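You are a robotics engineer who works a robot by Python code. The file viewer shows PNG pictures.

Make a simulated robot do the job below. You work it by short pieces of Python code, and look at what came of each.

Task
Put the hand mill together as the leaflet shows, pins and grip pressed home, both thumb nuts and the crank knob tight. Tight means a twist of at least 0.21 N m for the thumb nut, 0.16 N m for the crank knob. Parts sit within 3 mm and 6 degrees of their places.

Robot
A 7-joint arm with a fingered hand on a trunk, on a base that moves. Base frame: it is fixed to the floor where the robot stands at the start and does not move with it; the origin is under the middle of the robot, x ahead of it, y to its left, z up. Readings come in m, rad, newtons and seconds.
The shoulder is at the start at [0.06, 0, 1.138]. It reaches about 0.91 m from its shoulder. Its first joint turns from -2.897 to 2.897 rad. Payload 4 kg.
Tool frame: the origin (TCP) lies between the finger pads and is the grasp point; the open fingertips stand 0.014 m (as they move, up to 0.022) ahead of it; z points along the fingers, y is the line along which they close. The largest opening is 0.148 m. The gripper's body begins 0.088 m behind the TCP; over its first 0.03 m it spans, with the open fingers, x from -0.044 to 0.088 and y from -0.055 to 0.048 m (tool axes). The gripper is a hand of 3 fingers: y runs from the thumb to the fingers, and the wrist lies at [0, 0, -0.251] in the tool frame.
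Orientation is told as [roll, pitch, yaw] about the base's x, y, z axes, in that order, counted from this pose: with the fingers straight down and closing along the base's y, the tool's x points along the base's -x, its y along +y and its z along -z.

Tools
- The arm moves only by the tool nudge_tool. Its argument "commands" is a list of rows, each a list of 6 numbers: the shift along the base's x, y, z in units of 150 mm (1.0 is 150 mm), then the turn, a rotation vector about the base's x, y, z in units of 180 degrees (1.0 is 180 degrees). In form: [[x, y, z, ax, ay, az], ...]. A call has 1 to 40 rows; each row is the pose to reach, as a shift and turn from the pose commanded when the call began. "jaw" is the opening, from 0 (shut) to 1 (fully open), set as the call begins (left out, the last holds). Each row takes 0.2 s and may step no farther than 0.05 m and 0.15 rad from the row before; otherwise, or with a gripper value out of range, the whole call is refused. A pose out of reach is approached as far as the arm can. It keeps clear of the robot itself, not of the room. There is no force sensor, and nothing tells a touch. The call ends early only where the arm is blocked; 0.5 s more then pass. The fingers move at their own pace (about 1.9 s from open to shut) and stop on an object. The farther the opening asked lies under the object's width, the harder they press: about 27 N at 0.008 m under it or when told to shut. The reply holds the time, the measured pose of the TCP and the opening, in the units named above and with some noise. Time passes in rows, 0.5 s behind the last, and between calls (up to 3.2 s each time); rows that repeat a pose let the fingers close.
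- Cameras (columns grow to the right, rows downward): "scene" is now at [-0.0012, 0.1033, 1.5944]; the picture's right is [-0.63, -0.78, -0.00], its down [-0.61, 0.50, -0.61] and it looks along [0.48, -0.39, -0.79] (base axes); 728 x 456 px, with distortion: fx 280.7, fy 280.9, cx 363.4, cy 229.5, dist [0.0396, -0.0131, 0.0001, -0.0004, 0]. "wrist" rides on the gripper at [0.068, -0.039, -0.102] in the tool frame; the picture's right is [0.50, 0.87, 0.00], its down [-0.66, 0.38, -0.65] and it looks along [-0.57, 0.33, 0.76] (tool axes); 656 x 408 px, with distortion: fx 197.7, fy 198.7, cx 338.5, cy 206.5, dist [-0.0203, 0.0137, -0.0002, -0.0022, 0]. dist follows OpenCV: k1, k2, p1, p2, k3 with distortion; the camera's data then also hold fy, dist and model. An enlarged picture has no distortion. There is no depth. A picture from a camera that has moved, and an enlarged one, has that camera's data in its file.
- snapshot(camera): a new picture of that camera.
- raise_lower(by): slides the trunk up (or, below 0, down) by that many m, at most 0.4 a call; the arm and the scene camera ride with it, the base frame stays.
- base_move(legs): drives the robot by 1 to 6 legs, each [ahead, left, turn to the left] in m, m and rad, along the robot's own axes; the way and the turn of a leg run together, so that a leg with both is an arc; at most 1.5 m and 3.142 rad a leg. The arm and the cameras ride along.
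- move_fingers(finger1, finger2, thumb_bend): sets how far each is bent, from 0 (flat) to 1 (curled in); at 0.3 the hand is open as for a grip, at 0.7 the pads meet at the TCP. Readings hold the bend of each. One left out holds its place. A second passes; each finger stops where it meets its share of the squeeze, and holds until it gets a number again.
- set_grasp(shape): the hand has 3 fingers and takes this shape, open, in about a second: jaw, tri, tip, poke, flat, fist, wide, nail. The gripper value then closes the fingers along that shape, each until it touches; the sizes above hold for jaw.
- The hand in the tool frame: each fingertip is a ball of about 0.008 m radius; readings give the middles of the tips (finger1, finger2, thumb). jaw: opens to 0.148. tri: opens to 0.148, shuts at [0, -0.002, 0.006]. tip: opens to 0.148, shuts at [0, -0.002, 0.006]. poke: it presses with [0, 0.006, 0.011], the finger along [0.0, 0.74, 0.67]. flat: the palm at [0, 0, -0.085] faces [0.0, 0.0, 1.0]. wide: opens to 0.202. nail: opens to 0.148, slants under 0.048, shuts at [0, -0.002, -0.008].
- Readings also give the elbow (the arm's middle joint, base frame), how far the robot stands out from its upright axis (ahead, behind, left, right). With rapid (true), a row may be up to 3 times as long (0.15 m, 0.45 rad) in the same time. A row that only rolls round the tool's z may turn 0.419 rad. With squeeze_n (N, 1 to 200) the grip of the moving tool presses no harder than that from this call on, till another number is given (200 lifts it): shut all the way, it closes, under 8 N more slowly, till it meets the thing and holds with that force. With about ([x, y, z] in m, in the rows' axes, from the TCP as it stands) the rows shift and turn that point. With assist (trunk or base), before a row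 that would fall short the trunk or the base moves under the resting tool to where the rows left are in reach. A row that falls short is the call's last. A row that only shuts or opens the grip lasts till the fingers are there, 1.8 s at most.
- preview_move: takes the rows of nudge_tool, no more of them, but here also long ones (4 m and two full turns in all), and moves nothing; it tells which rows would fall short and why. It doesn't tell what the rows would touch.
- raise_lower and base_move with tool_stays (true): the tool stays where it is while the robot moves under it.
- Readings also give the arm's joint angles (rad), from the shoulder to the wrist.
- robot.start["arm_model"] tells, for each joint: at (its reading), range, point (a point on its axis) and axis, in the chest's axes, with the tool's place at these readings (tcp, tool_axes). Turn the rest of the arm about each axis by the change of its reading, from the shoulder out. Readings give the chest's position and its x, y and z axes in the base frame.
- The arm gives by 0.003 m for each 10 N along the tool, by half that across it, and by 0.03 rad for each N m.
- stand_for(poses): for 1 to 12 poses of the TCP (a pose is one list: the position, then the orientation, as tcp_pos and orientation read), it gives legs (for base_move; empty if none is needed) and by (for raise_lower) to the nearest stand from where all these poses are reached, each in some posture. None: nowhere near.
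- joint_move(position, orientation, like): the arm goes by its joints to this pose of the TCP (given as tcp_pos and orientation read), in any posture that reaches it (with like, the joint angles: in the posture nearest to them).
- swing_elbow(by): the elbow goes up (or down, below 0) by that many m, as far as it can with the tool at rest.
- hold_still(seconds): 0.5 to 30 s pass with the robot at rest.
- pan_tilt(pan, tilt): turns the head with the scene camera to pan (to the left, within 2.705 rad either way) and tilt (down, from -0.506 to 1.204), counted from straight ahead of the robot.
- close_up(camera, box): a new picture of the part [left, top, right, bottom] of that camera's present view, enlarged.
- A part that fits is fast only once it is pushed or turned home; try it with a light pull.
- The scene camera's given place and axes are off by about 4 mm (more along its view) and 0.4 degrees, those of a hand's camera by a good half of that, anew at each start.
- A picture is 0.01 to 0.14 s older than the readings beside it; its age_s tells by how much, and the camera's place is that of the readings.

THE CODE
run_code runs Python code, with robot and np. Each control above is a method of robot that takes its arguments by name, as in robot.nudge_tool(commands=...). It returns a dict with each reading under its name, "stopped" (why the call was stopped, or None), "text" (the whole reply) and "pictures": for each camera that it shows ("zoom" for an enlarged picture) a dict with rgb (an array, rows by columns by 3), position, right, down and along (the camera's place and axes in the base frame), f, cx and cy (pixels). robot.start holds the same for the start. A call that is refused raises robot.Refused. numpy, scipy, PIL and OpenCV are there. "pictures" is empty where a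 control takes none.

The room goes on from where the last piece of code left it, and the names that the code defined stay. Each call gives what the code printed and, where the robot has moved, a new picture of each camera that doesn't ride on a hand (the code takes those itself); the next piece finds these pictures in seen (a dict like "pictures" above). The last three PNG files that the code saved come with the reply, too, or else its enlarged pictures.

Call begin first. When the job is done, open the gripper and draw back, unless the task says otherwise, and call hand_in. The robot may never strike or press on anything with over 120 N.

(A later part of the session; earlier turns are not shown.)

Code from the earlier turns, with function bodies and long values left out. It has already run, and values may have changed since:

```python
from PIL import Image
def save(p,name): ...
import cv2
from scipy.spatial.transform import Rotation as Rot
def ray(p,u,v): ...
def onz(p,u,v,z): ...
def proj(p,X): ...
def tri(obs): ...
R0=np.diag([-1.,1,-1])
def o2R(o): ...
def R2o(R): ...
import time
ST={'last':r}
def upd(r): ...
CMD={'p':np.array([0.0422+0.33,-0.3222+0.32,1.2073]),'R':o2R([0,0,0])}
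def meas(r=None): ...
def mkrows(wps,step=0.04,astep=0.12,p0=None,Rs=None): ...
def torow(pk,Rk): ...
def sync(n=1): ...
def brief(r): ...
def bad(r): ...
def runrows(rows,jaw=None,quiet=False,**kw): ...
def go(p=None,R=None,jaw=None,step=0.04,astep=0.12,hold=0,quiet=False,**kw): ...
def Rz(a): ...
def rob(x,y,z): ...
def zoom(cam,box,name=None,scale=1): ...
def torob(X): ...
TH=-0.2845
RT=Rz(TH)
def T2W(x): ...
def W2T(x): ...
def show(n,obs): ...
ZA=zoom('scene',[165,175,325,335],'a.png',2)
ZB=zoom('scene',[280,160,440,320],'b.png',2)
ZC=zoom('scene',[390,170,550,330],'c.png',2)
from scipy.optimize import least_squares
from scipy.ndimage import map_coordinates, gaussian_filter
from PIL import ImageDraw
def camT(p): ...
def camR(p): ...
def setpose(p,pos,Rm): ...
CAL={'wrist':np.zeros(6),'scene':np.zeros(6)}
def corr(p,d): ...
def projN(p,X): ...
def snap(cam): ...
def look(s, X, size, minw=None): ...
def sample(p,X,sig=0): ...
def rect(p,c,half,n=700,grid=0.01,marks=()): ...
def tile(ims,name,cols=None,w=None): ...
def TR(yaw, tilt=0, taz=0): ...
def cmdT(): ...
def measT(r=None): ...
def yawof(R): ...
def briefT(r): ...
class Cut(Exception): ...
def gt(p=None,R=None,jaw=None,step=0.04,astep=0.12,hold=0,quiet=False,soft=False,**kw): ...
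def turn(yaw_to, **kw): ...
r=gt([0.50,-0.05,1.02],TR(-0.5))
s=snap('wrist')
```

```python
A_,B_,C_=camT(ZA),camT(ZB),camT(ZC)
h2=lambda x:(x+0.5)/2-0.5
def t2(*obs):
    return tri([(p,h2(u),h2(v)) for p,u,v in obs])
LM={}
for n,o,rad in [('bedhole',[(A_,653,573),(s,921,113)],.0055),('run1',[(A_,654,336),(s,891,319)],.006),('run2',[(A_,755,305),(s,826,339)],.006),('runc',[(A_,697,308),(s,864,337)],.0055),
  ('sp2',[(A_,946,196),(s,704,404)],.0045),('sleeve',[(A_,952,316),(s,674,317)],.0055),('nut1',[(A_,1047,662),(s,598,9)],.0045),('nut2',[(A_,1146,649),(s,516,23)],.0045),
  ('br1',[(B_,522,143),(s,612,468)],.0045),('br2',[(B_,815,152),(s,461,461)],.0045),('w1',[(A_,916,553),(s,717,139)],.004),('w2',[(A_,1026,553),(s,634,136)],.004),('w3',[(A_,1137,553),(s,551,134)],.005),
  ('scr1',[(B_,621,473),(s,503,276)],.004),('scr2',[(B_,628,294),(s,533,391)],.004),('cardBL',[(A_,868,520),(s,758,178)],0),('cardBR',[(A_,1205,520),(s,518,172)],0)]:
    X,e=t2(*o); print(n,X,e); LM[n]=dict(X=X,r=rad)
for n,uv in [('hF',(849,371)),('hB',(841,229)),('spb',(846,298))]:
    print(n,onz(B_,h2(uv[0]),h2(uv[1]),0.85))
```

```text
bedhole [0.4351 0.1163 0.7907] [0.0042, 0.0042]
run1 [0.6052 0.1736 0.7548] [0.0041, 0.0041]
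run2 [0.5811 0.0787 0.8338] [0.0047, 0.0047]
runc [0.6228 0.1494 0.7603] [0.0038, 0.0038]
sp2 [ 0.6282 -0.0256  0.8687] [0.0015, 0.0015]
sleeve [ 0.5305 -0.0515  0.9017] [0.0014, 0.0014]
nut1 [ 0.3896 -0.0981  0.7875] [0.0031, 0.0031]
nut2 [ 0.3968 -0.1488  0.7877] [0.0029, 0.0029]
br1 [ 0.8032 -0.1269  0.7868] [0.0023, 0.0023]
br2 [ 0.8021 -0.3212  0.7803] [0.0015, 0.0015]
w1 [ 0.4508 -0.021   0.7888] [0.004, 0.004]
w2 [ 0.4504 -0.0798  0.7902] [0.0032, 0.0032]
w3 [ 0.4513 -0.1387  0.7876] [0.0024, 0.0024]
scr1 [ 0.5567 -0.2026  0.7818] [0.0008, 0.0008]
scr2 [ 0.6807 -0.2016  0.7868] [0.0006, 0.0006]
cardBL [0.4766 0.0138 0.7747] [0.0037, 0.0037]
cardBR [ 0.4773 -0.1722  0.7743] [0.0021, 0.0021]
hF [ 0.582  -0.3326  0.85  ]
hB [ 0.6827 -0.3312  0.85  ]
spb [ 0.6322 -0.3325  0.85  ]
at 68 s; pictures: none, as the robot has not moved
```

```python
mk=Image.new('L',(1312,816),0);d=ImageDraw.Draw(mk)
d.polygon([(340,190),(405,190),(437,240),(410,330),(420,440),(470,640),(470,690),(620,650),(635,500),(700,500),(705,650),(835,690),(850,600),(905,400),(890,240),(920,190),(985,190),(1022,240),(1072,350),(1050,700),(1100,816),(210,816),(228,700),(232,350),(292,250)],fill=255)
MASK=np.array(mk.resize((656,408)))>60
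LM['run1']['X']=onz(A_,h2(654),h2(336),0.805);LM['run2']['X']=onz(A_,h2(755),h2(305),0.805);LM['runc']['X']=onz(A_,h2(697),h2(308),0.818);LM['bedhole']['X']=onz(A_,h2(653),h2(573),0.808)
LM['hF']=dict(X=np.array([0.582,-0.3326,0.85]),r=.005);LM['hB']=dict(X=np.array([0.6827,-0.3312,0.85]),r=.005)
del LM['cardBL'],LM['cardBR']
def visible(s,X,m=12):
    if (np.array(X)-s['position'])@s['along']<0.03: return False
    dd=np.array(X)-s['position']; 
    if dd@s['along']/np.linalg.norm(dd)<0.45: return False
    u,v=projN(s,X);H,Wd=s['rgb'].shape[:2]
    if not(m<u<Wd-m and m<v<H-m): return False
    return not(s['cam']=='wrist' and MASK[int(v),int(u)])
def gather(s,names=None,zf=3.0):
    H,Wd=s['rgb'].shape[:2]
    todo=[n for n in (names or LM) if visible(s,LM[n]['X'])]; Z=[]
    while todo:
        uv={n:projN(s,LM[n]['X']) for n in todo}
        best=None
        for n in todo:
            g=[k for k in todo if abs(uv[k][0]-uv[n][0])<Wd/zf*0.36 and abs(uv[k][1]-uv[n][1])<H/zf*0.33]
            if best is None or len(g)>len(best[1]): best=(n,g)
        z=look(s,LM[best[0]]['X'],0,minw=H/zf/2); Z.append((z,best[1])); todo=[k for k in todo if k not in best[1]]
    return Z
VIEWS=[]
def addview(cam='wrist',**kw):
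    s=snap(cam); V=dict(s=s,Z=gather(s,**kw),cmd=cmdT(),meas=measT(),r=ST['last']); VIEWS.append(V); return V
t0=time.time()
addview()
for p,yaw,tl,az in [([0.50,-0.08,1.0],-1.57,0,0),([0.52,-0.02,1.0],-2.6,0,0),([0.56,-0.05,1.0],-3.5,0,0),([0.52,-0.08,1.02],-3.5,0.4,-0.5),([0.50,-0.05,1.02],-2.1,0.4,1.57),([0.48,-0.05,1.0],-2.1,0.35,-1.57)]:
    gt(p,TR(yaw,tl,az),hold=2); V=addview(); print([g for z,g in V['Z']],max(z['dR'] for z,g in V['Z']))
print(time.time()-t0)
tile([V['s'] for V in VIEWS[1:]],'a.png',cols=2)
```

```text
t=70.0 pT=[498.8412 -80.8359 999.4  ] d=[-1.1588 -0.8359 -0.6  ] dR=[-0. -0. -5.5] yaw=-90.3 w=0.1479 q=[-1.381, 0.764, -0.927, 1.602, 0.663, 1.117, 0.291]
[['sleeve', 'nut1', 'nut2', 'w2', 'w3'], ['br2', 'scr1', 'scr2', 'hF'], ['w1'], ['hB']] 0.0
t=72.5 pT=[ 520.7818 -19.4084 1000.8  ] d=[0.7818 0.5916 0.8  ] dR=[ 2.2295 0.1713 -2.499 ] yaw=-149.1 w=0.1479 q=[-1.372, 0.988, -1.056, 1.3, 0.85, 1.319, 1.358]
[['sleeve', 'nut1', 'nut2', 'w1', 'w2', 'w3', 'scr1'], ['bedhole'], ['sp2'], ['br1'], ['br2']] 0.0
t=74.5 pT=[ 559.8921 -50.8968 1001.  ] d=[-0.1079 -0.8968 1.  ] dR=[ 3.0382 -3.2816 -3.6813] yaw=159.3 w=0.1479 q=[-1.316, 1.089, -1.208, 1.274, 0.998, 1.4, 2.117]
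[['sleeve', 'nut1', 'nut2', 'w1', 'w2', 'w3'], ['run1', 'run2', 'runc'], ['bedhole'], ['sp2'], ['scr1'], ['scr2'], ['hF']] 0.0
t=76.0 pT=[ 519.6652 -80.7892 1021.  ] d=[-0.3348 -0.7892 1.  ] dR=[ 3.9066 -1.6602 -1.8664] yaw=159.3 w=0.1479 q=[-1.745, 1.11, -1.433, 1.644, 0.845, 1.108, 2.187]
[['sleeve', 'nut1', 'nut2', 'w1', 'w2', 'w3'], ['run1', 'run2', 'runc'], ['sp2'], ['scr1'], ['scr2'], ['hB']] 0.0
t=79.1 pT=[ 500.0886 -51.611 1021.  ] d=[ 0.0886 -1.611  1.  ] dR=[ 4.5581 -4.0287 -2.3395] yaw=-120.4 w=0.1479 q=[-1.311, 0.616, -0.878, 1.798, 1.045, 0.965, 0.464]
[['sp2', 'sleeve', 'nut2', 'w1', 'w2', 'w3'], ['run1', 'run2', 'runc'], ['scr1', 'scr2'], ['bedhole'], ['nut1'], ['hF']] 0.0
t=81.0 pT=[ 478.8671 -49.586 1002.2  ] d=[-1.1329 0.414  2.2  ] dR=[-0.1311 -2.7563 -3.0693] yaw=-120.5 w=0.1479 q=[-1.443, 1.037, -1.019, 1.22, 0.545, 1.489, 1.059]
[['sleeve', 'nut1', 'nut2', 'w2', 'w3', 'scr1'], ['hF', 'hB'], ['sp2'], ['br1']] 0.0
39.54737854003906
at 81 s; pictures: scene, a.png
```

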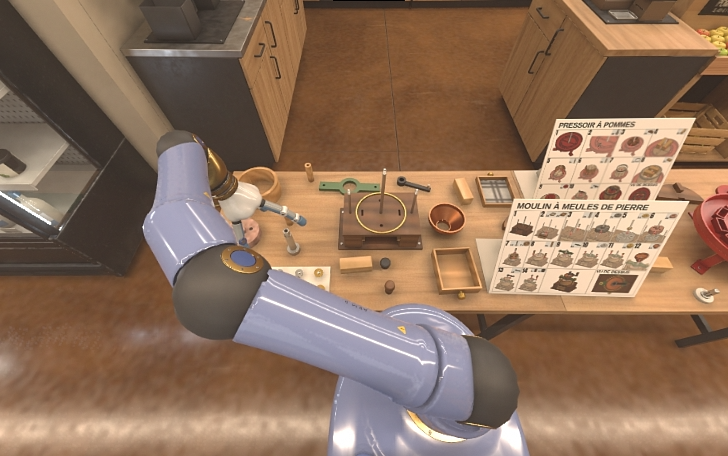

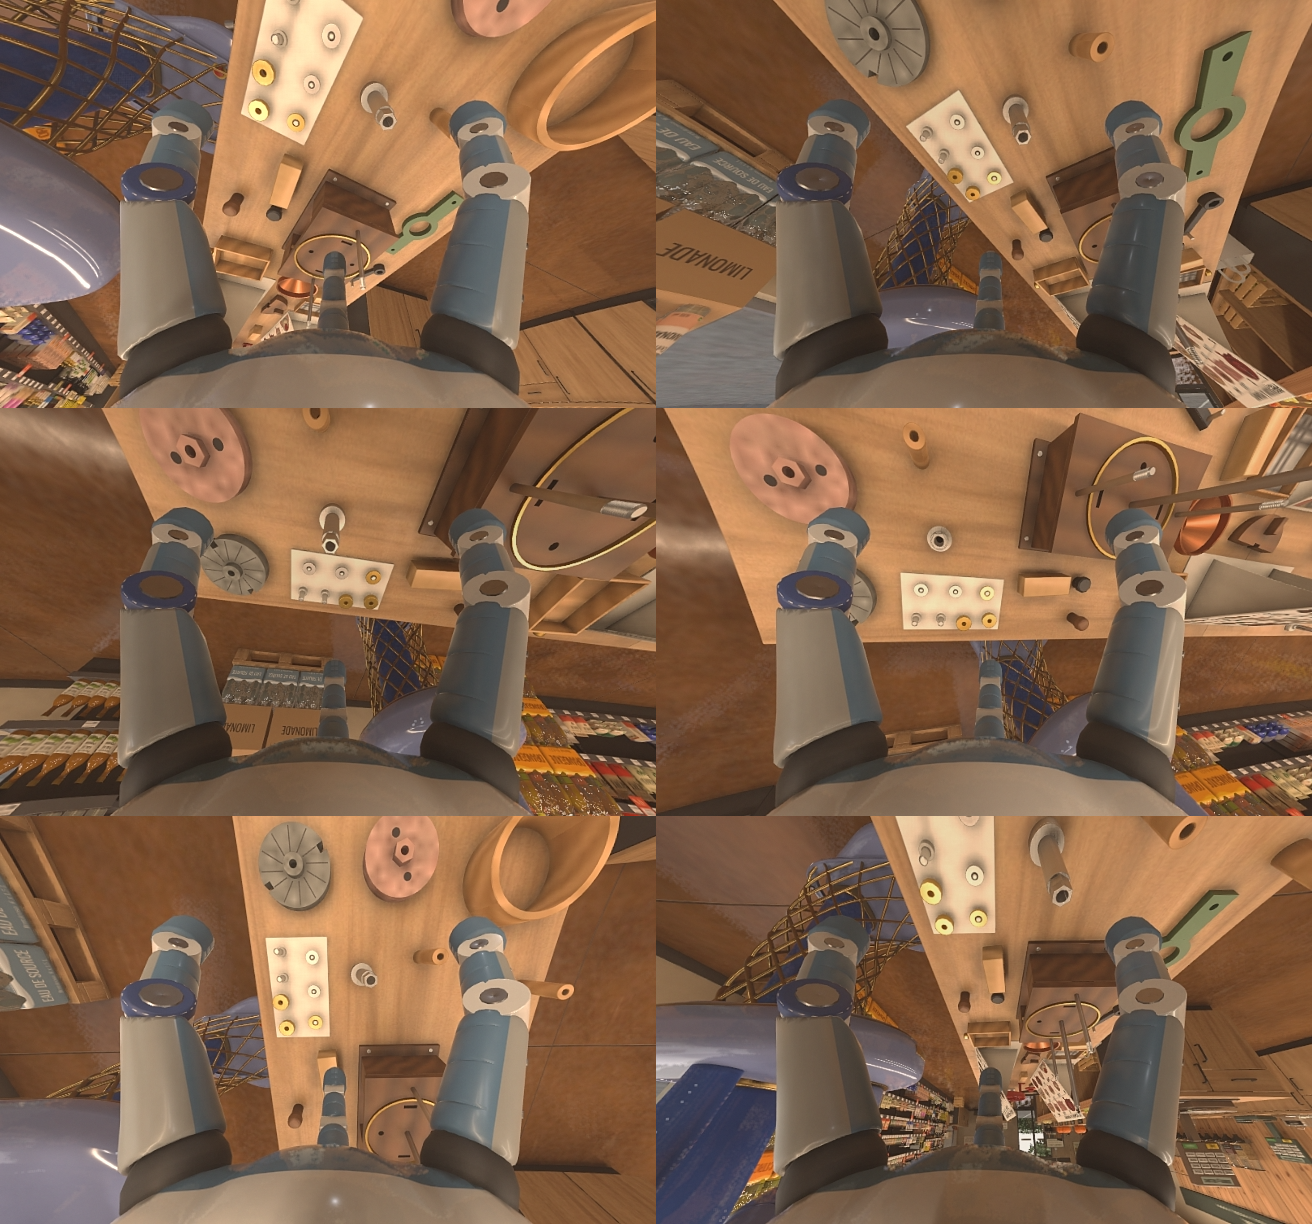

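```python
for p,yaw,tl,az in [([0.50,-0.02,1.0],-0.3,0,0),([0.52,-0.08,1.0],0.6,0,0),([0.54,-0.06,1.02],0.3,0.35,3.14),([0.52,-0.15,1.12],0.0,0,0),([0.56,-0.30,1.12],0.8,0,0),([0.56,-0.33,1.12],-0.5,0.3,3.14),([0.62,-0.25,1.12],-2.1,0,0),([0.66,-0.22,1.12],-3.3,0.3,0)]:
    gt(p,TR(yaw,tl,az),hold=2); V=addview()
tile([V['s'] for V in VIEWS[7:]],'a.png',cols=2)
def fitcirc(p,c,r,pol=0,band=0.002,n=72,arc=None,fixr=False,it=2,chan=None,sig=0.7):
    c=np.array(c,float); th=np.linspace(0,2*np.pi,n,endpoint=False)
    if arc is not None: th=np.linspace(arc[0],arc[1],n)
    D=np.stack([np.cos(th),np.sin(th),0*th],-1)
    for k in range(it):
        rr=np.linspace(max(r-band,0.0003),r+band,61)
        I=sample(p,c+D[:,None,:]*rr[None,:,None],sig)
        if chan is not None: I=(I@np.array(chan,float))[...,None]
        G=np.gradient(gaussian_filter(np.nan_to_num(I),(0,1.5,0)),axis=1); G[np.isnan(I)]=0
        g=np.linalg.norm(G,axis=-1) if pol==0 else pol*G.mean(-1)
        g[:,:2]=0;g[:,-2:]=0
        j=g.argmax(1).clip(1,59); ii=np.arange(len(th)); a,b,cc=g[ii,j-1],g[ii,j],g[ii,j+1]
        off=np.where(a-2*b+cc<0,0.5*(a-cc)/np.minimum(a-2*b+cc,-1e-9),0).clip(-1,1)
        re=rr[j]+off*(rr[1]-rr[0]); P=c[:2]+D[:,:2]*re[:,None]; ok=b>0.15*np.percentile(b,75)
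        if ok.sum()<8: return None
        f=lambda x:(np.linalg.norm(P[ok]-x[:2],axis=1)-(r if fixr else x[2]))
        sol=least_squares(f,[c[0],c[1],r],loss='cauchy',f_scale=0.00015,x_scale=1e-3)
        c[:2]=sol.x[:2]; r=r if fixr else sol.x[2]; e=f(sol.x); band=max(band*0.6,0.001)
    return dict(c=c,r=r,inl=float((abs(e)<0.0003).sum()/len(th)),mad=float(np.median(abs(e))),P=P[ok],e=e)
def findblob(p,X,r,pol,search=0.009):
    n=81;a=np.linspace(-search-r*2,search+r*2,n);U,V=np.meshgrid(X[0]+a,X[1]+a,indexing='ij')
    I=sample(p,np.stack([U,V,np.full_like(U,X[2])],-1)).mean(-1); I=np.nan_to_num(I,nan=np.nanmean(I) if np.isfinite(I).any() else 0)
    ds=a[1]-a[0];k=int(1.5*r/ds)+1;yy,xx=np.mgrid[-k:k+1,-k:k+1]*ds;rho=np.hypot(xx,yy)
    K=((rho>r*1.1)&(rho<r*1.5)).astype(float);K/=K.sum();K2=(rho<r*0.9).astype(float);K-=K2/K2.sum()
    F=cv2.filter2D(I.astype(np.float32),-1,K*pol);F[np.hypot(U-X[0],V-X[1])>search]=-1e9
    i=np.unravel_index(F.argmax(),F.shape);return np.array([U[i],V[i],X[2]]),F[i]
POL={n:(-1 if n[0]=='w' or n.startswith('scr') else 1) for n in LM}
def detect(V,search=0.009):
    V['obs']={};ims=[]
    for z,g in V['Z']:
        z=corr(setpose(z,*z['raw']),CAL[z['cam']]) if 'pose' not in V else setpose(z,*V['pose'])
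        for n in g:
            if n not in LM: continue
            X,sc=findblob(z,LM[n]['X'],LM[n]['r'],POL[n],search)
            f=fitcirc(z,X,LM[n]['r'],POL[n],band=0.002)
            if f is None: continue
            ok=f['inl']>0.75 and abs(f['r']/LM[n]['r']-1)<0.3 and sc>12
            if ok:
                dd=(f['c']-z['position'])@camR(z); V['obs'][n]=(dd[:2]/dd[2],f['r'],f['mad'])
            I=rect(z,LM[n]['X'],0.015,110,0,[(*f['c'][:2],f['r'])] if ok else []);ImageDraw.Draw(I).text((2,2),f"{n} {f['r']*1000:.1f}",fill=(0,255,255));ims.append(I)
    return ims
ims=[]
for V in VIEWS: ims+=detect(V)
tile(ims,'b.png',cols=14)
```

```text
t=84.8 pT=[ 500.2784 -20.1949 1000.3  ] d=[ 0.2784 -0.1949 0.3  ] dR=[-3.8216 1.1811 0.5  ] yaw=-17.2 w=0.1479 q=[-1.189, 0.761, -0.559, 1.379, 0.417, 1.121, -0.698]
t=87.0 pT=[ 518.9725 -79.8457 1000.7  ] d=[-1.0275 0.1543 0.7  ] dR=[ 2.7796 -0.5235 -1.498 ] yaw=34.3 w=0.1479 q=[-0.988, 0.632, -0.363, 1.536, 0.253, 1.019, -1.613]
t=88.3 pT=[ 541.1559 -62.002 1021.6  ] d=[ 1.1559 -2.002  1.6  ] dR=[-6.7343 -0.7027 -1.4013] yaw=17.0 w=0.1479 q=[-0.798, 0.939, -0.342, 0.942, 0.45, 1.609, -1.375]
t=89.6 pT=[ 520.1619 -149.8249 1122.2  ] d=[0.1619 0.1751 2.2  ] dR=[-1.0052 -2.9982 -3.5015] yaw=-0.2 w=0.1479 q=[-1.052, 0.408, -0.571, 1.539, 0.227, 1.26, -1.115]
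t=91.8 pT=[ 561.4729 -301.4237 1121.2  ] d=[ 1.4729 -1.4237 1.2  ] dR=[ 0.6969 0.7172 -0.5  ] yaw=45.8 w=0.1479 q=[-0.679, 0.298, -0.482, 1.669, 0.147, 1.21, -2.201]
t=94.8 pT=[ 558.2969 -329.754 1119.4  ] d=[-1.7031 0.246 -0.6  ] dR=[-2.2958 4.122 -5.987 ] yaw=-29.0 w=0.1479 q=[-0.675, 0.565, -0.733, 1.41, 0.358, 1.611, -1.138]
t=98.3 pT=[ 618.5003 -249.5315 1121.8  ] d=[-1.4997 0.4685 1.8  ] dR=[-0.1482 -2.2312 -1.501 ] yaw=-120.4 w=0.1479 q=[-0.991, 0.719, -1.098, 1.346, 0.635, 1.445, 0.459]
t=101.0 pT=[ 659.6101 -218.0264 1120.8  ] d=[-0.3899 1.9736 0.8  ] dR=[ 3.7512 3.5509 -4.4716] yaw=170.6 w=0.1479 q=[-1.216, 0.845, -1.382, 1.463, 0.876, 1.208, 1.578]
at 101 s; pictures: scene, a.png, b.png
```

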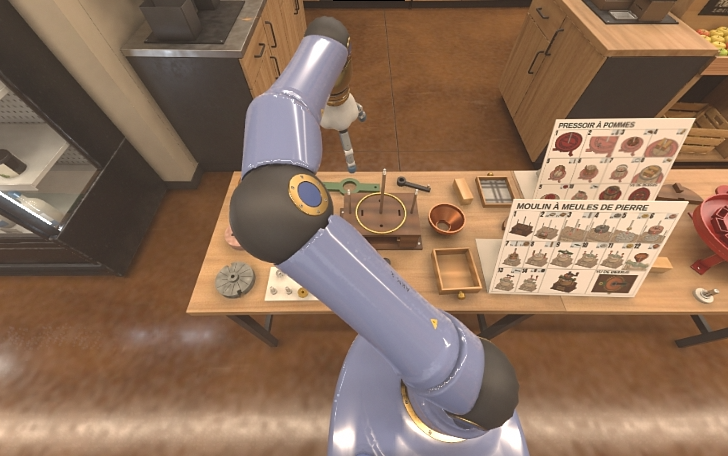

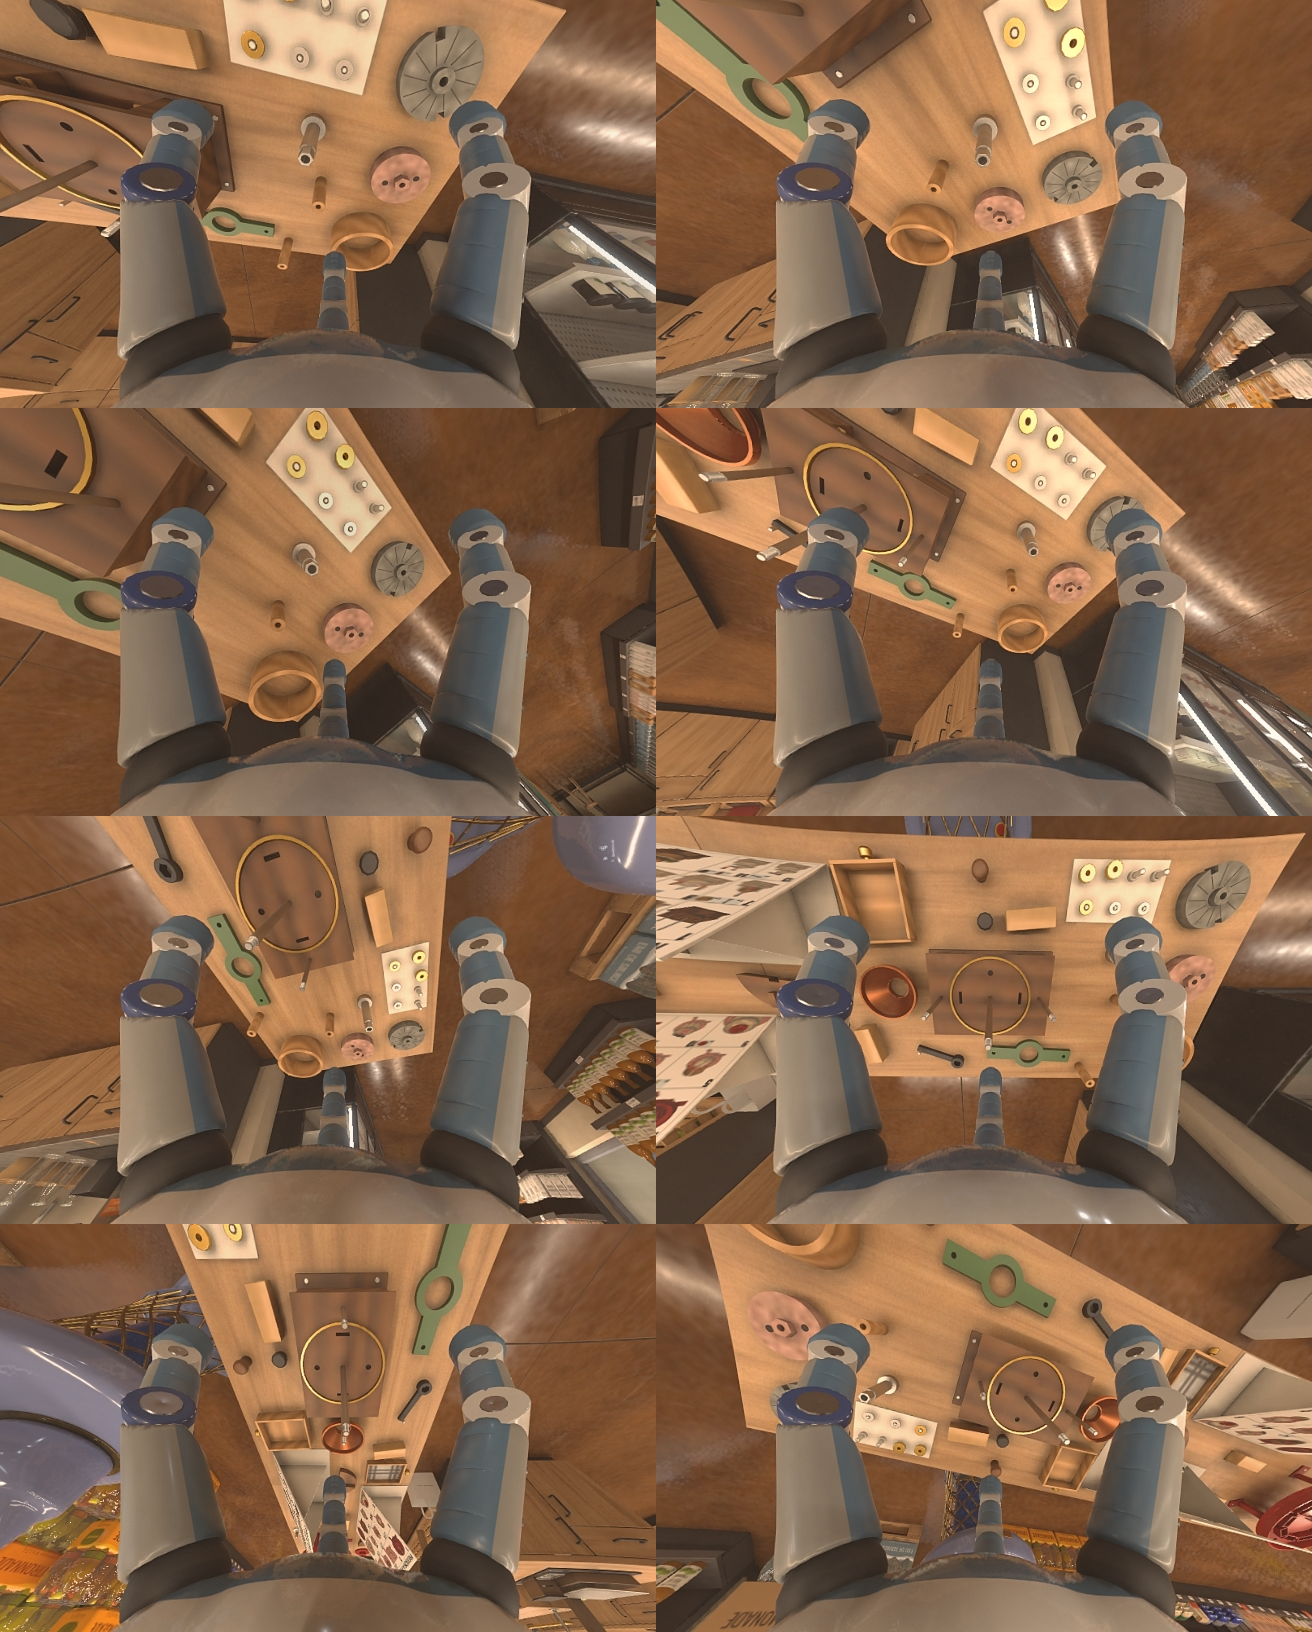

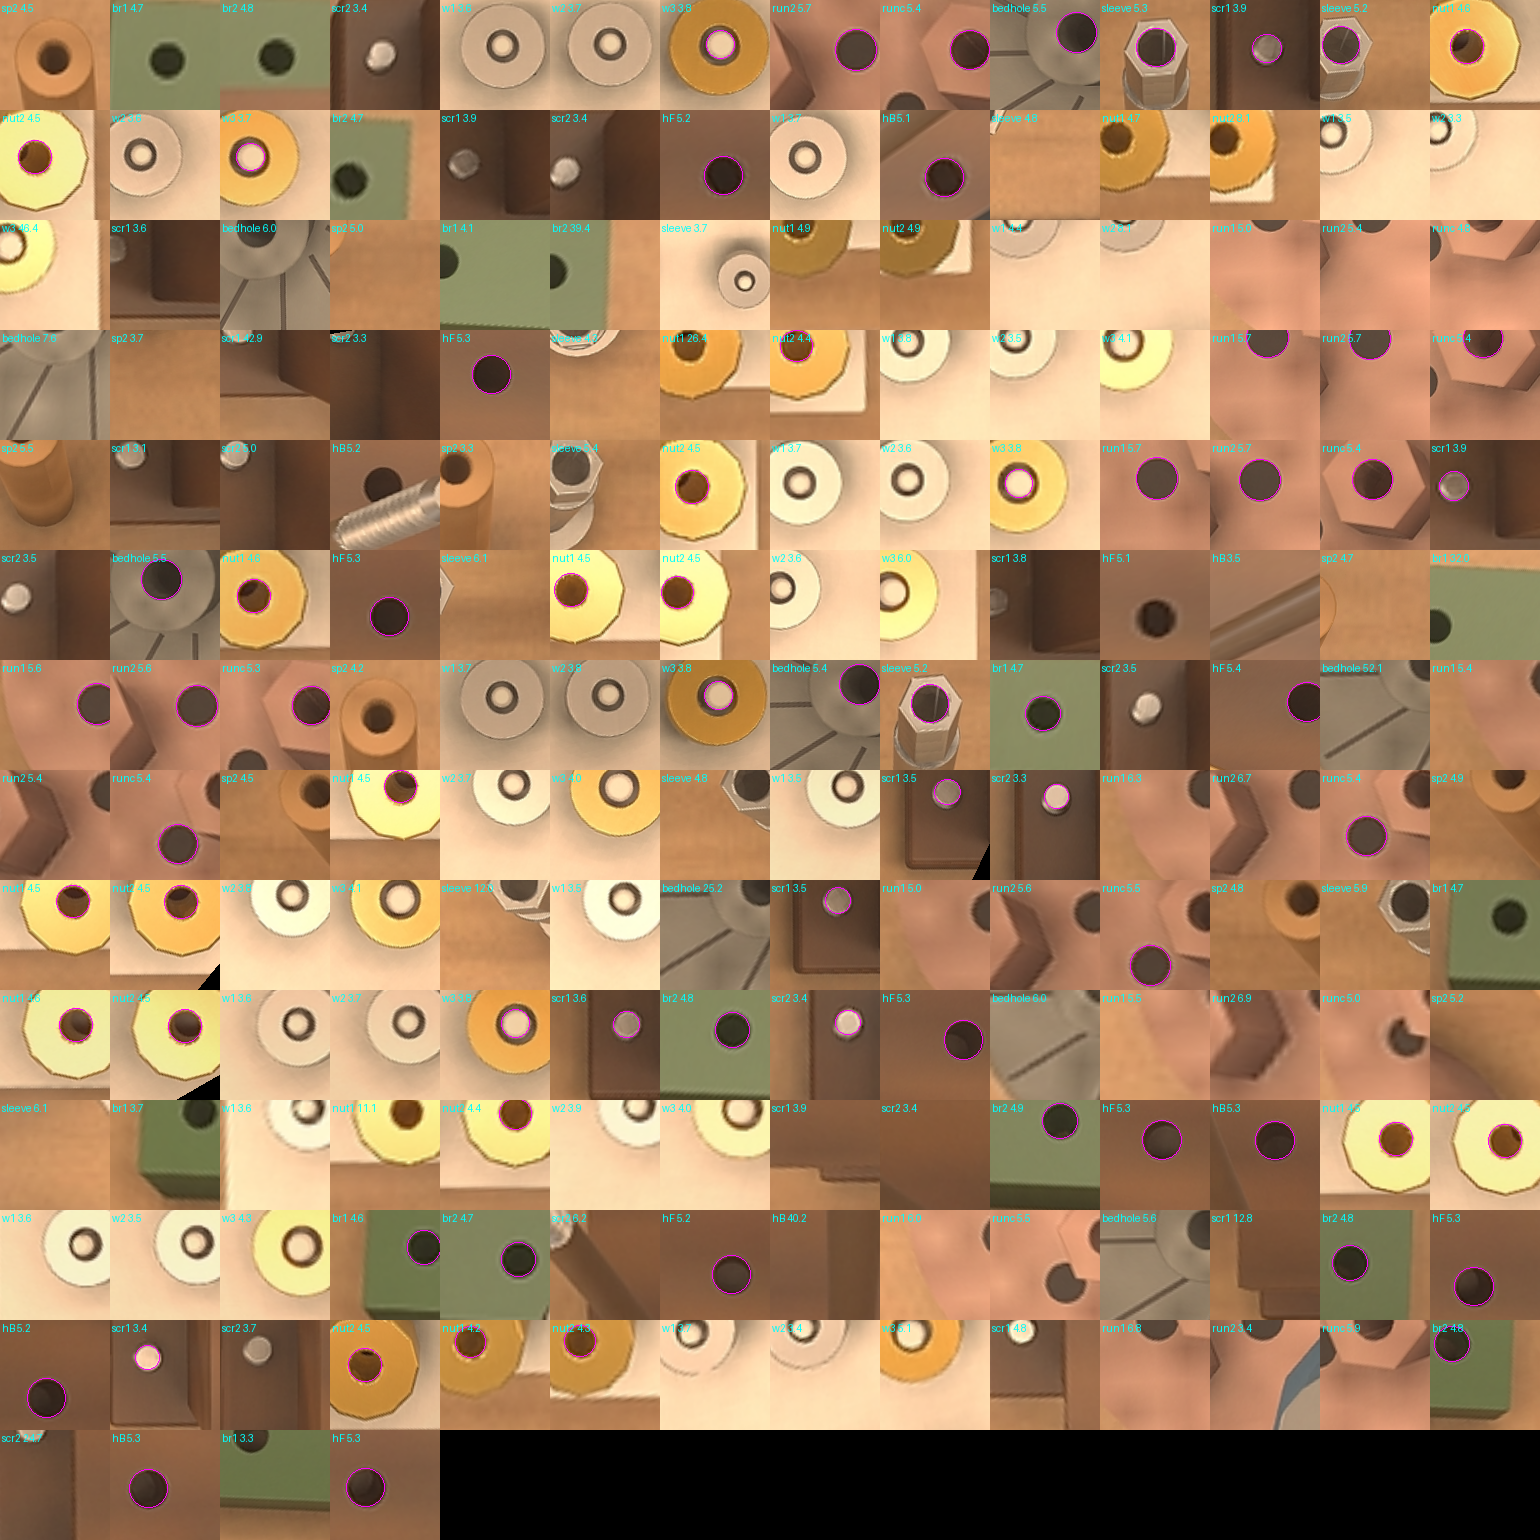

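```python
for n,rr in dict(w1=.003,w2=.003,w3=.0038,scr1=.0036,scr2=.0036,hF=.0053,hB=.0053,br1=.00475,br2=.00475,run1=.0057,run2=.0057,runc=.0054,sp2=.0045,sleeve=.0053).items(): LM[n]['r']=rr
def retri():
    for n in LM:
        O=[];D=[]
        for V in VIEWS:
            if n in V['obs']:
                s_=V['s']; xy=V['obs'][n][0]; d=camR(s_)@np.array([*xy,1]); O.append(s_['position']);D.append(d/np.linalg.norm(d))
        if len(O)<3: print(n,'few');continue
        O=np.array(O);D=np.array(D)
        sol=least_squares(lambda X:np.concatenate([np.cross(X-O,D).ravel(),(X-LM[n]['X'])*0.02]),LM[n]['X'],loss='cauchy',f_scale=0.002)
        LM[n]['X']=sol.x
for k in range(3):
    for V in VIEWS: detect(V,0.02 if k<2 else 0.01)
    retri()
def BA(views,fixLM=False,pr=(0.001,0.002)):
    names=[n for n in LM if sum(n in V['obs'] for V in views)>=3]
    nv=len(views)
    def unpack(x): return x[:6],x[6:12],x[12:12+6*nv].reshape(-1,6),x[12+6*nv:].reshape(-1,3)
    def pose(V,cw,cs,dv):
        pos,Rm=V['s']['raw']; c=cw if V['s']['cam']=='wrist' else cs
        return pos+Rm@c[:3]+dv[:3],Rot.from_rotvec(dv[3:]).as_matrix()@Rm@Rot.from_rotvec(c[3:]).as_matrix()
    def f(x):
        cw,cs,dv,X=unpack(x);out=[]
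        for V,d in zip(views,dv):
            pos,Rm=pose(V,cw,cs,d); idx=[i for i,n in enumerate(names) if n in V['obs']]
            c=(X[idx]-pos)@Rm; o=np.array([V['obs'][names[i]][0] for i in idx]).reshape(-1,2)
            e=((c[:,:2]/c[:,2:]-o)*c[:,2:]/0.0002).ravel(); out.append(np.sign(e)*np.sqrt(4*np.log1p(e*e/4)))
        out+=[(dv[:,:3]/pr[0]).ravel(),(dv[:,3:]/pr[1]).ravel(),cw[:3]/0.004,cw[3:]/0.006,cs[:3]/0.006,cs[3:]/0.008]
        return np.concatenate(out)
    x0=np.concatenate([CAL['wrist'],CAL['scene'],np.zeros(6*nv),np.array([LM[n]['X'] for n in names]).ravel()])
    sol=least_squares(f,x0,x_scale=1e-3); cw,cs,dv,X=unpack(sol.x)
    C=np.linalg.pinv(sol.jac.T@sol.jac)
    print('cw',cw*1000,'sd',np.sqrt(np.diag(C))[:6]*1000,'\ncs',cs*1000,'cost',sol.cost,len(sol.fun))
    for V,d in zip(views,dv): V['pose']=pose(V,cw,cs,d); V['dv']=d
    for n,Xn in zip(names,X): LM[n]['X']=Xn
    CAL['wrist'],CAL['scene']=cw,cs
    return dv
dv=BA(VIEWS)
ims=[]
for V in VIEWS: ims+=detect(V,0.005)
dv=BA(VIEWS)
tile(ims,'b.png',cols=14)
for n in LM: print(n,LM[n]['X']*1000,sum(n in V['obs'] for V in VIEWS),np.round(np.median([V['obs'][n][1] for V in VIEWS if n in V['obs']] or [0])*1000,2))
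print(dv*1000)
```

```text
cw [ 3.5418  1.635   2.4222 -2.2853  2.1123  3.3267] sd [0.3455 0.7946 1.1309 0.6584 1.2335 1.575 ] 
cs [-0. -0.  0.  0.  0.  0.] cost 43.74078520222114 406
cw [ 3.5231  1.6525  2.2908 -2.3944  2.2501  3.1268] sd [0.3433 0.7925 1.1173 0.646  1.2257 1.5576] 
cs [ 0.  0. -0.  0. -0.  0.] cost 23.730601842544644 416
bedhole [438.6855 114.0401 796.4252] 8 5.66
run1 [589.8226 153.3349 789.5943] 8 5.95
run2 [611.6682  99.5992 789.5535] 9 5.93
runc [600.734  126.4434 803.3972] 10 5.63
sp2 [654.5533 -17.502  838.5203] 7 4.67
sleeve [546.3478 -47.0561 880.1331] 10 5.75
nut1 [395.5876 -96.1637 781.1859] 12 4.59
nut2 [ 402.5569 -147.2517  781.1838] 12 4.56
br1 [ 819.9752 -125.6315  772.9433] 7 4.85
br2 [ 811.4127 -321.4266  772.97  ] 6 4.89
w1 [457.9789 -16.9595 778.18  ] 13 2.88
w2 [458.2108 -77.0125 778.2895] 14 2.86
w3 [ 458.4022 -137.0455  778.2989] 14 3.85
scr1 [ 565.6973 -202.6661  770.4976] 9 3.62
scr2 [ 695.7852 -202.1963  771.0021] 4 3.63
hF [ 581.7083 -331.7359  854.4244] 10 5.19
hB [ 680.7811 -331.3615  854.4076] 4 5.18
[[ 0.3     0.6899 -0.7248 -0.9004  0.1732 -0.4236]
 [-0.143  -0.4586  0.8275 -0.3193  1.1573 -1.0091]
 [-0.818  -0.744   0.0565  0.255  -0.1887  1.1391]
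 [-0.3278  0.3701 -0.0875 -0.0131  0.5059 -2.0144]
 [ 0.603   0.4665  0.1295  0.4265  0.4204  0.3057]
 [ 0.2007  0.2549  0.0761 -0.4771 -0.8819  0.6001]
 [-0.27    0.3892  0.2193 -0.6392  0.4295  0.9194]
 [-0.628  -0.332   0.3922  1.4369  1.6623 -1.6572]
 [ 0.3887 -0.136   0.8048  0.6768  0.7027  0.9485]
 [ 0.3199  0.5055 -0.6223  0.0639  0.4327 -1.6823]
 [ 0.1484 -0.2268 -1.0558  1.2015 -0.7791 -0.2018]
 [-0.2817 -0.9502  0.1851 -0.8498 -1.0088 -0.0459]
 [-0.0166  1.0828 -0.1715 -1.2979 -0.5994  4.3815]
 [ 0.2097 -0.3281  0.1244 -0.0361 -0.7436  0.2569]
 [ 0.3154 -0.5836 -0.1533 -0.4504 -1.6963 -1.6636]]
at 101 s; pictures: b.png
```

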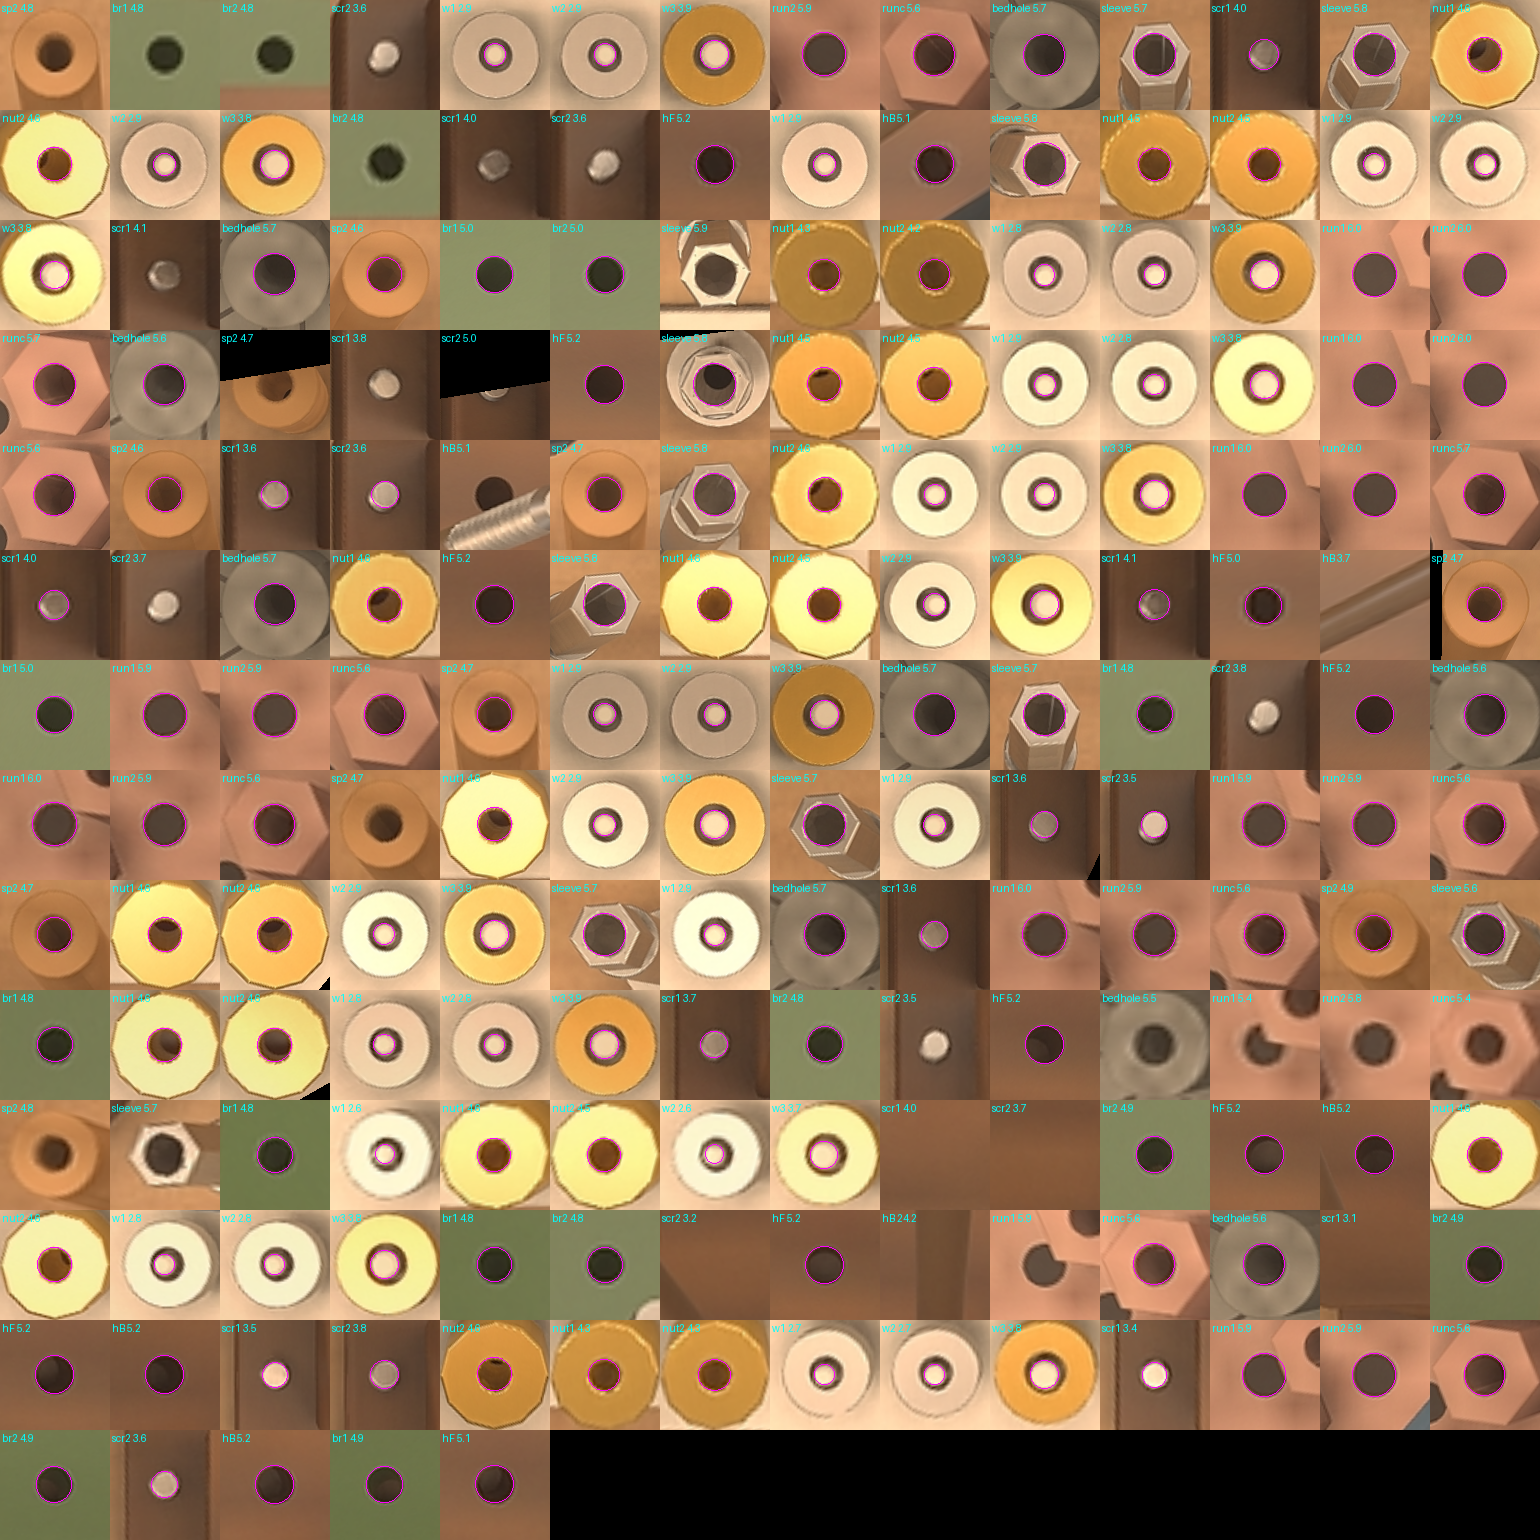

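```python
dth=0.0036; Q=Rz(-dth); TH+=dth; RT=Rz(TH)
for n in LM: LM[n]['X']=Q@LM[n]['X']
def rotp(p):
    for k in('position','right','down','along'): p[k]=Q@p[k]
    if 'raw' in p: p['raw']=(Q@p['raw'][0],Q@p['raw'][1])
for V in VIEWS:
    rotp(V['s']); [rotp(z) for z,g in V['Z']]; V['pose']=(Q@V['pose'][0],Q@V['pose'][1]); V['cmd']=(Q@V['cmd'][0],Q@V['cmd'][1]); V['meas']=(Q@V['meas'][0],Q@V['meas'][1])
for n,rr in dict(w1=.0029,w2=.0029,w3=.00385,hF=.0052,hB=.0052,br1=.00485,br2=.00485,run1=.006,run2=.006,runc=.0057,bedhole=.0057,sp2=.0047,sleeve=.00575).items(): LM[n]['r']=rr
# park the arm on the right, out of the scene camera's view
gt([0.45,-0.45,1.17],TR(-2.0)); gt([0.30,-0.80,1.17],TR(-2.0))
V=addview('scene',zf=5); detect(V,0.012); print(list(V['obs']))
r=upd(robot.pan_tilt(pan=0.3,tilt=0.9)); V=addview('scene',zf=5); detect(V,0.012); print(list(V['obs']))
r=upd(robot.pan_tilt(pan=0.0,tilt=1.0)); V=addview('scene',zf=5); detect(V,0.012); print(list(V['obs']))
dv=BA(VIEWS)
for V in VIEWS: detect(V,0.004)
dv=BA(VIEWS); print(dv[-3:]*1000)
for n in LM: print(n,LM[n]['X']*1000)
Rn=np.array([[0.5,0.866,0],[-0.6557,0.3791,-0.6529],[-0.5657,0.326,0.7574]]).T
for V in VIEWS[:15]:
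    pm,Rm=V['meas'];pc,Rc=V['cmd'];pos,Rr=V['s']['raw']
    print((Rm.T@(pos-pm))*1000,(pm+V['dv'][:3]-pc)*1000)
```

```text
t=103.9 pT=[ 447.7312 -450.1217 1171.9  ] d=[-2.2688 -0.1217 1.9  ] dR=[ 8.1872 -3.7375 1.9  ] yaw=-114.5 w=0.1479 q=[-1.838, 0.307, -2.136, 1.991, 0.272, 1.326, 0.038]
t=106.4 pT=[ 297.2752 -802.3357 1171.1  ] d=[-2.7248 -2.3357 1.1  ] dR=[ 2.2348 0.0747 -2.099 ] yaw=-114.7 w=0.1479 q=[-1.141, -0.239, -2.157, 1.674, -0.202, 1.342, -0.553]
['run1', 'run2', 'runc', 'sleeve', 'br1', 'bedhole', 'nut1', 'nut2', 'w1', 'w2', 'w3', 'br2', 'hF']
['run1', 'run2', 'runc', 'sleeve', 'br1', 'bedhole', 'nut1', 'nut2', 'w1', 'w2', 'w3', 'br2', 'hF']
['run1', 'run2', 'runc', 'sleeve', 'br1', 'bedhole', 'nut1', 'nut2', 'w1', 'w2', 'w3', 'br2', 'hF']
cw [ 3.4742  1.7873  1.9944 -2.3052  2.527   2.7693] sd [0.3363 0.7756 1.0692 0.6328 1.1678 1.4756] 
cs [-0.7463 -3.4377 10.7639 -0.5659  1.4737  1.0082] cost 28.307029639377205 512
cw [ 3.4801  1.7496  2.1574 -2.1636  2.4981  2.7699] sd [0.3358 0.7774 1.0772 0.6403 1.1681 1.4778] 
cs [-0.7285 -3.4815 10.997  -0.7028  1.4401  0.989 ] cost 30.14624869326422 510
[[-0.5462 -0.5517  0.2269  0.3001 -0.2942 -0.1447]
 [ 0.5683  0.3359 -0.2595 -0.1423  0.0564  0.0412]
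 [ 0.1784  0.4199 -0.111  -0.2275  0.2417 -0.008 ]]
bedhole [438.8839 112.5883 796.3014]
run1 [590.2327 151.3659 789.5808]
run2 [611.9402  97.5832 789.4577]
runc [601.096  124.4817 803.2856]
sp2 [654.4117 -19.7413 838.8179]
sleeve [546.1447 -48.9697 880.1283]
nut1 [395.0477 -97.6596 780.8749]
nut2 [ 401.8616 -148.7972  780.9359]
br1 [ 819.6654 -128.4804  772.8127]
br2 [ 810.509  -324.41    772.7536]
w1 [457.7945 -18.5633 778.0383]
w2 [457.8195 -78.6827 778.0786]
w3 [ 457.8485 -138.7598  778.1428]
scr1 [ 565.0452 -204.7558  770.329 ]
scr2 [ 695.2384 -204.6771  770.8993]
hF [ 580.6234 -333.9627  854.3516]
hB [ 679.7496 -333.9162  854.3447]
[  67.9658  -38.5845 -100.9645] [-2.012   0.1346  0.1816]
[  69.3216  -39.8236 -101.2   ] [-1.3306 -1.2137  0.2487]
[  69.0308  -40.3359 -101.0506] [-0.0658 -0.1391  0.796 ]
[  68.463   -39.2764 -101.207 ] [-0.5789 -0.3489  0.8887]
[  66.9292  -39.4735 -101.4804] [ 0.219  -0.2778  1.11  ]
[  68.7333  -40.453  -100.7421] [ 0.2622 -1.2309  1.051 ]
[ 69.0002 -39.5025 -99.8259] [-1.4065  0.6807  2.493 ]
[  67.828   -38.8775 -100.6453] [-0.3672 -0.4435  0.7001]
[  68.4006  -39.4499 -100.2161] [-0.6772  0.0027  1.5046]
[  69.2811  -38.2684 -101.6037] [ 1.3683 -1.3766  1.0418]
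[  68.1593  -38.3219 -101.5667] [ 0.2478 -0.0183  1.263 ]
[  67.8641  -37.7875 -101.5378] [ 1.2481 -2.5613  1.4245]
[  66.759   -40.1369 -101.4434] [-1.7088  1.0997 -0.7446]
[  69.2391  -39.3531 -100.8097] [-1.16    0.0107  1.8468]
[  67.4918  -38.6217 -102.103 ] [0.0235 1.2265 0.6386]
at 109 s; pictures: scene, 205_zoom.png, 206_zoom.png, 207_zoom.png
```

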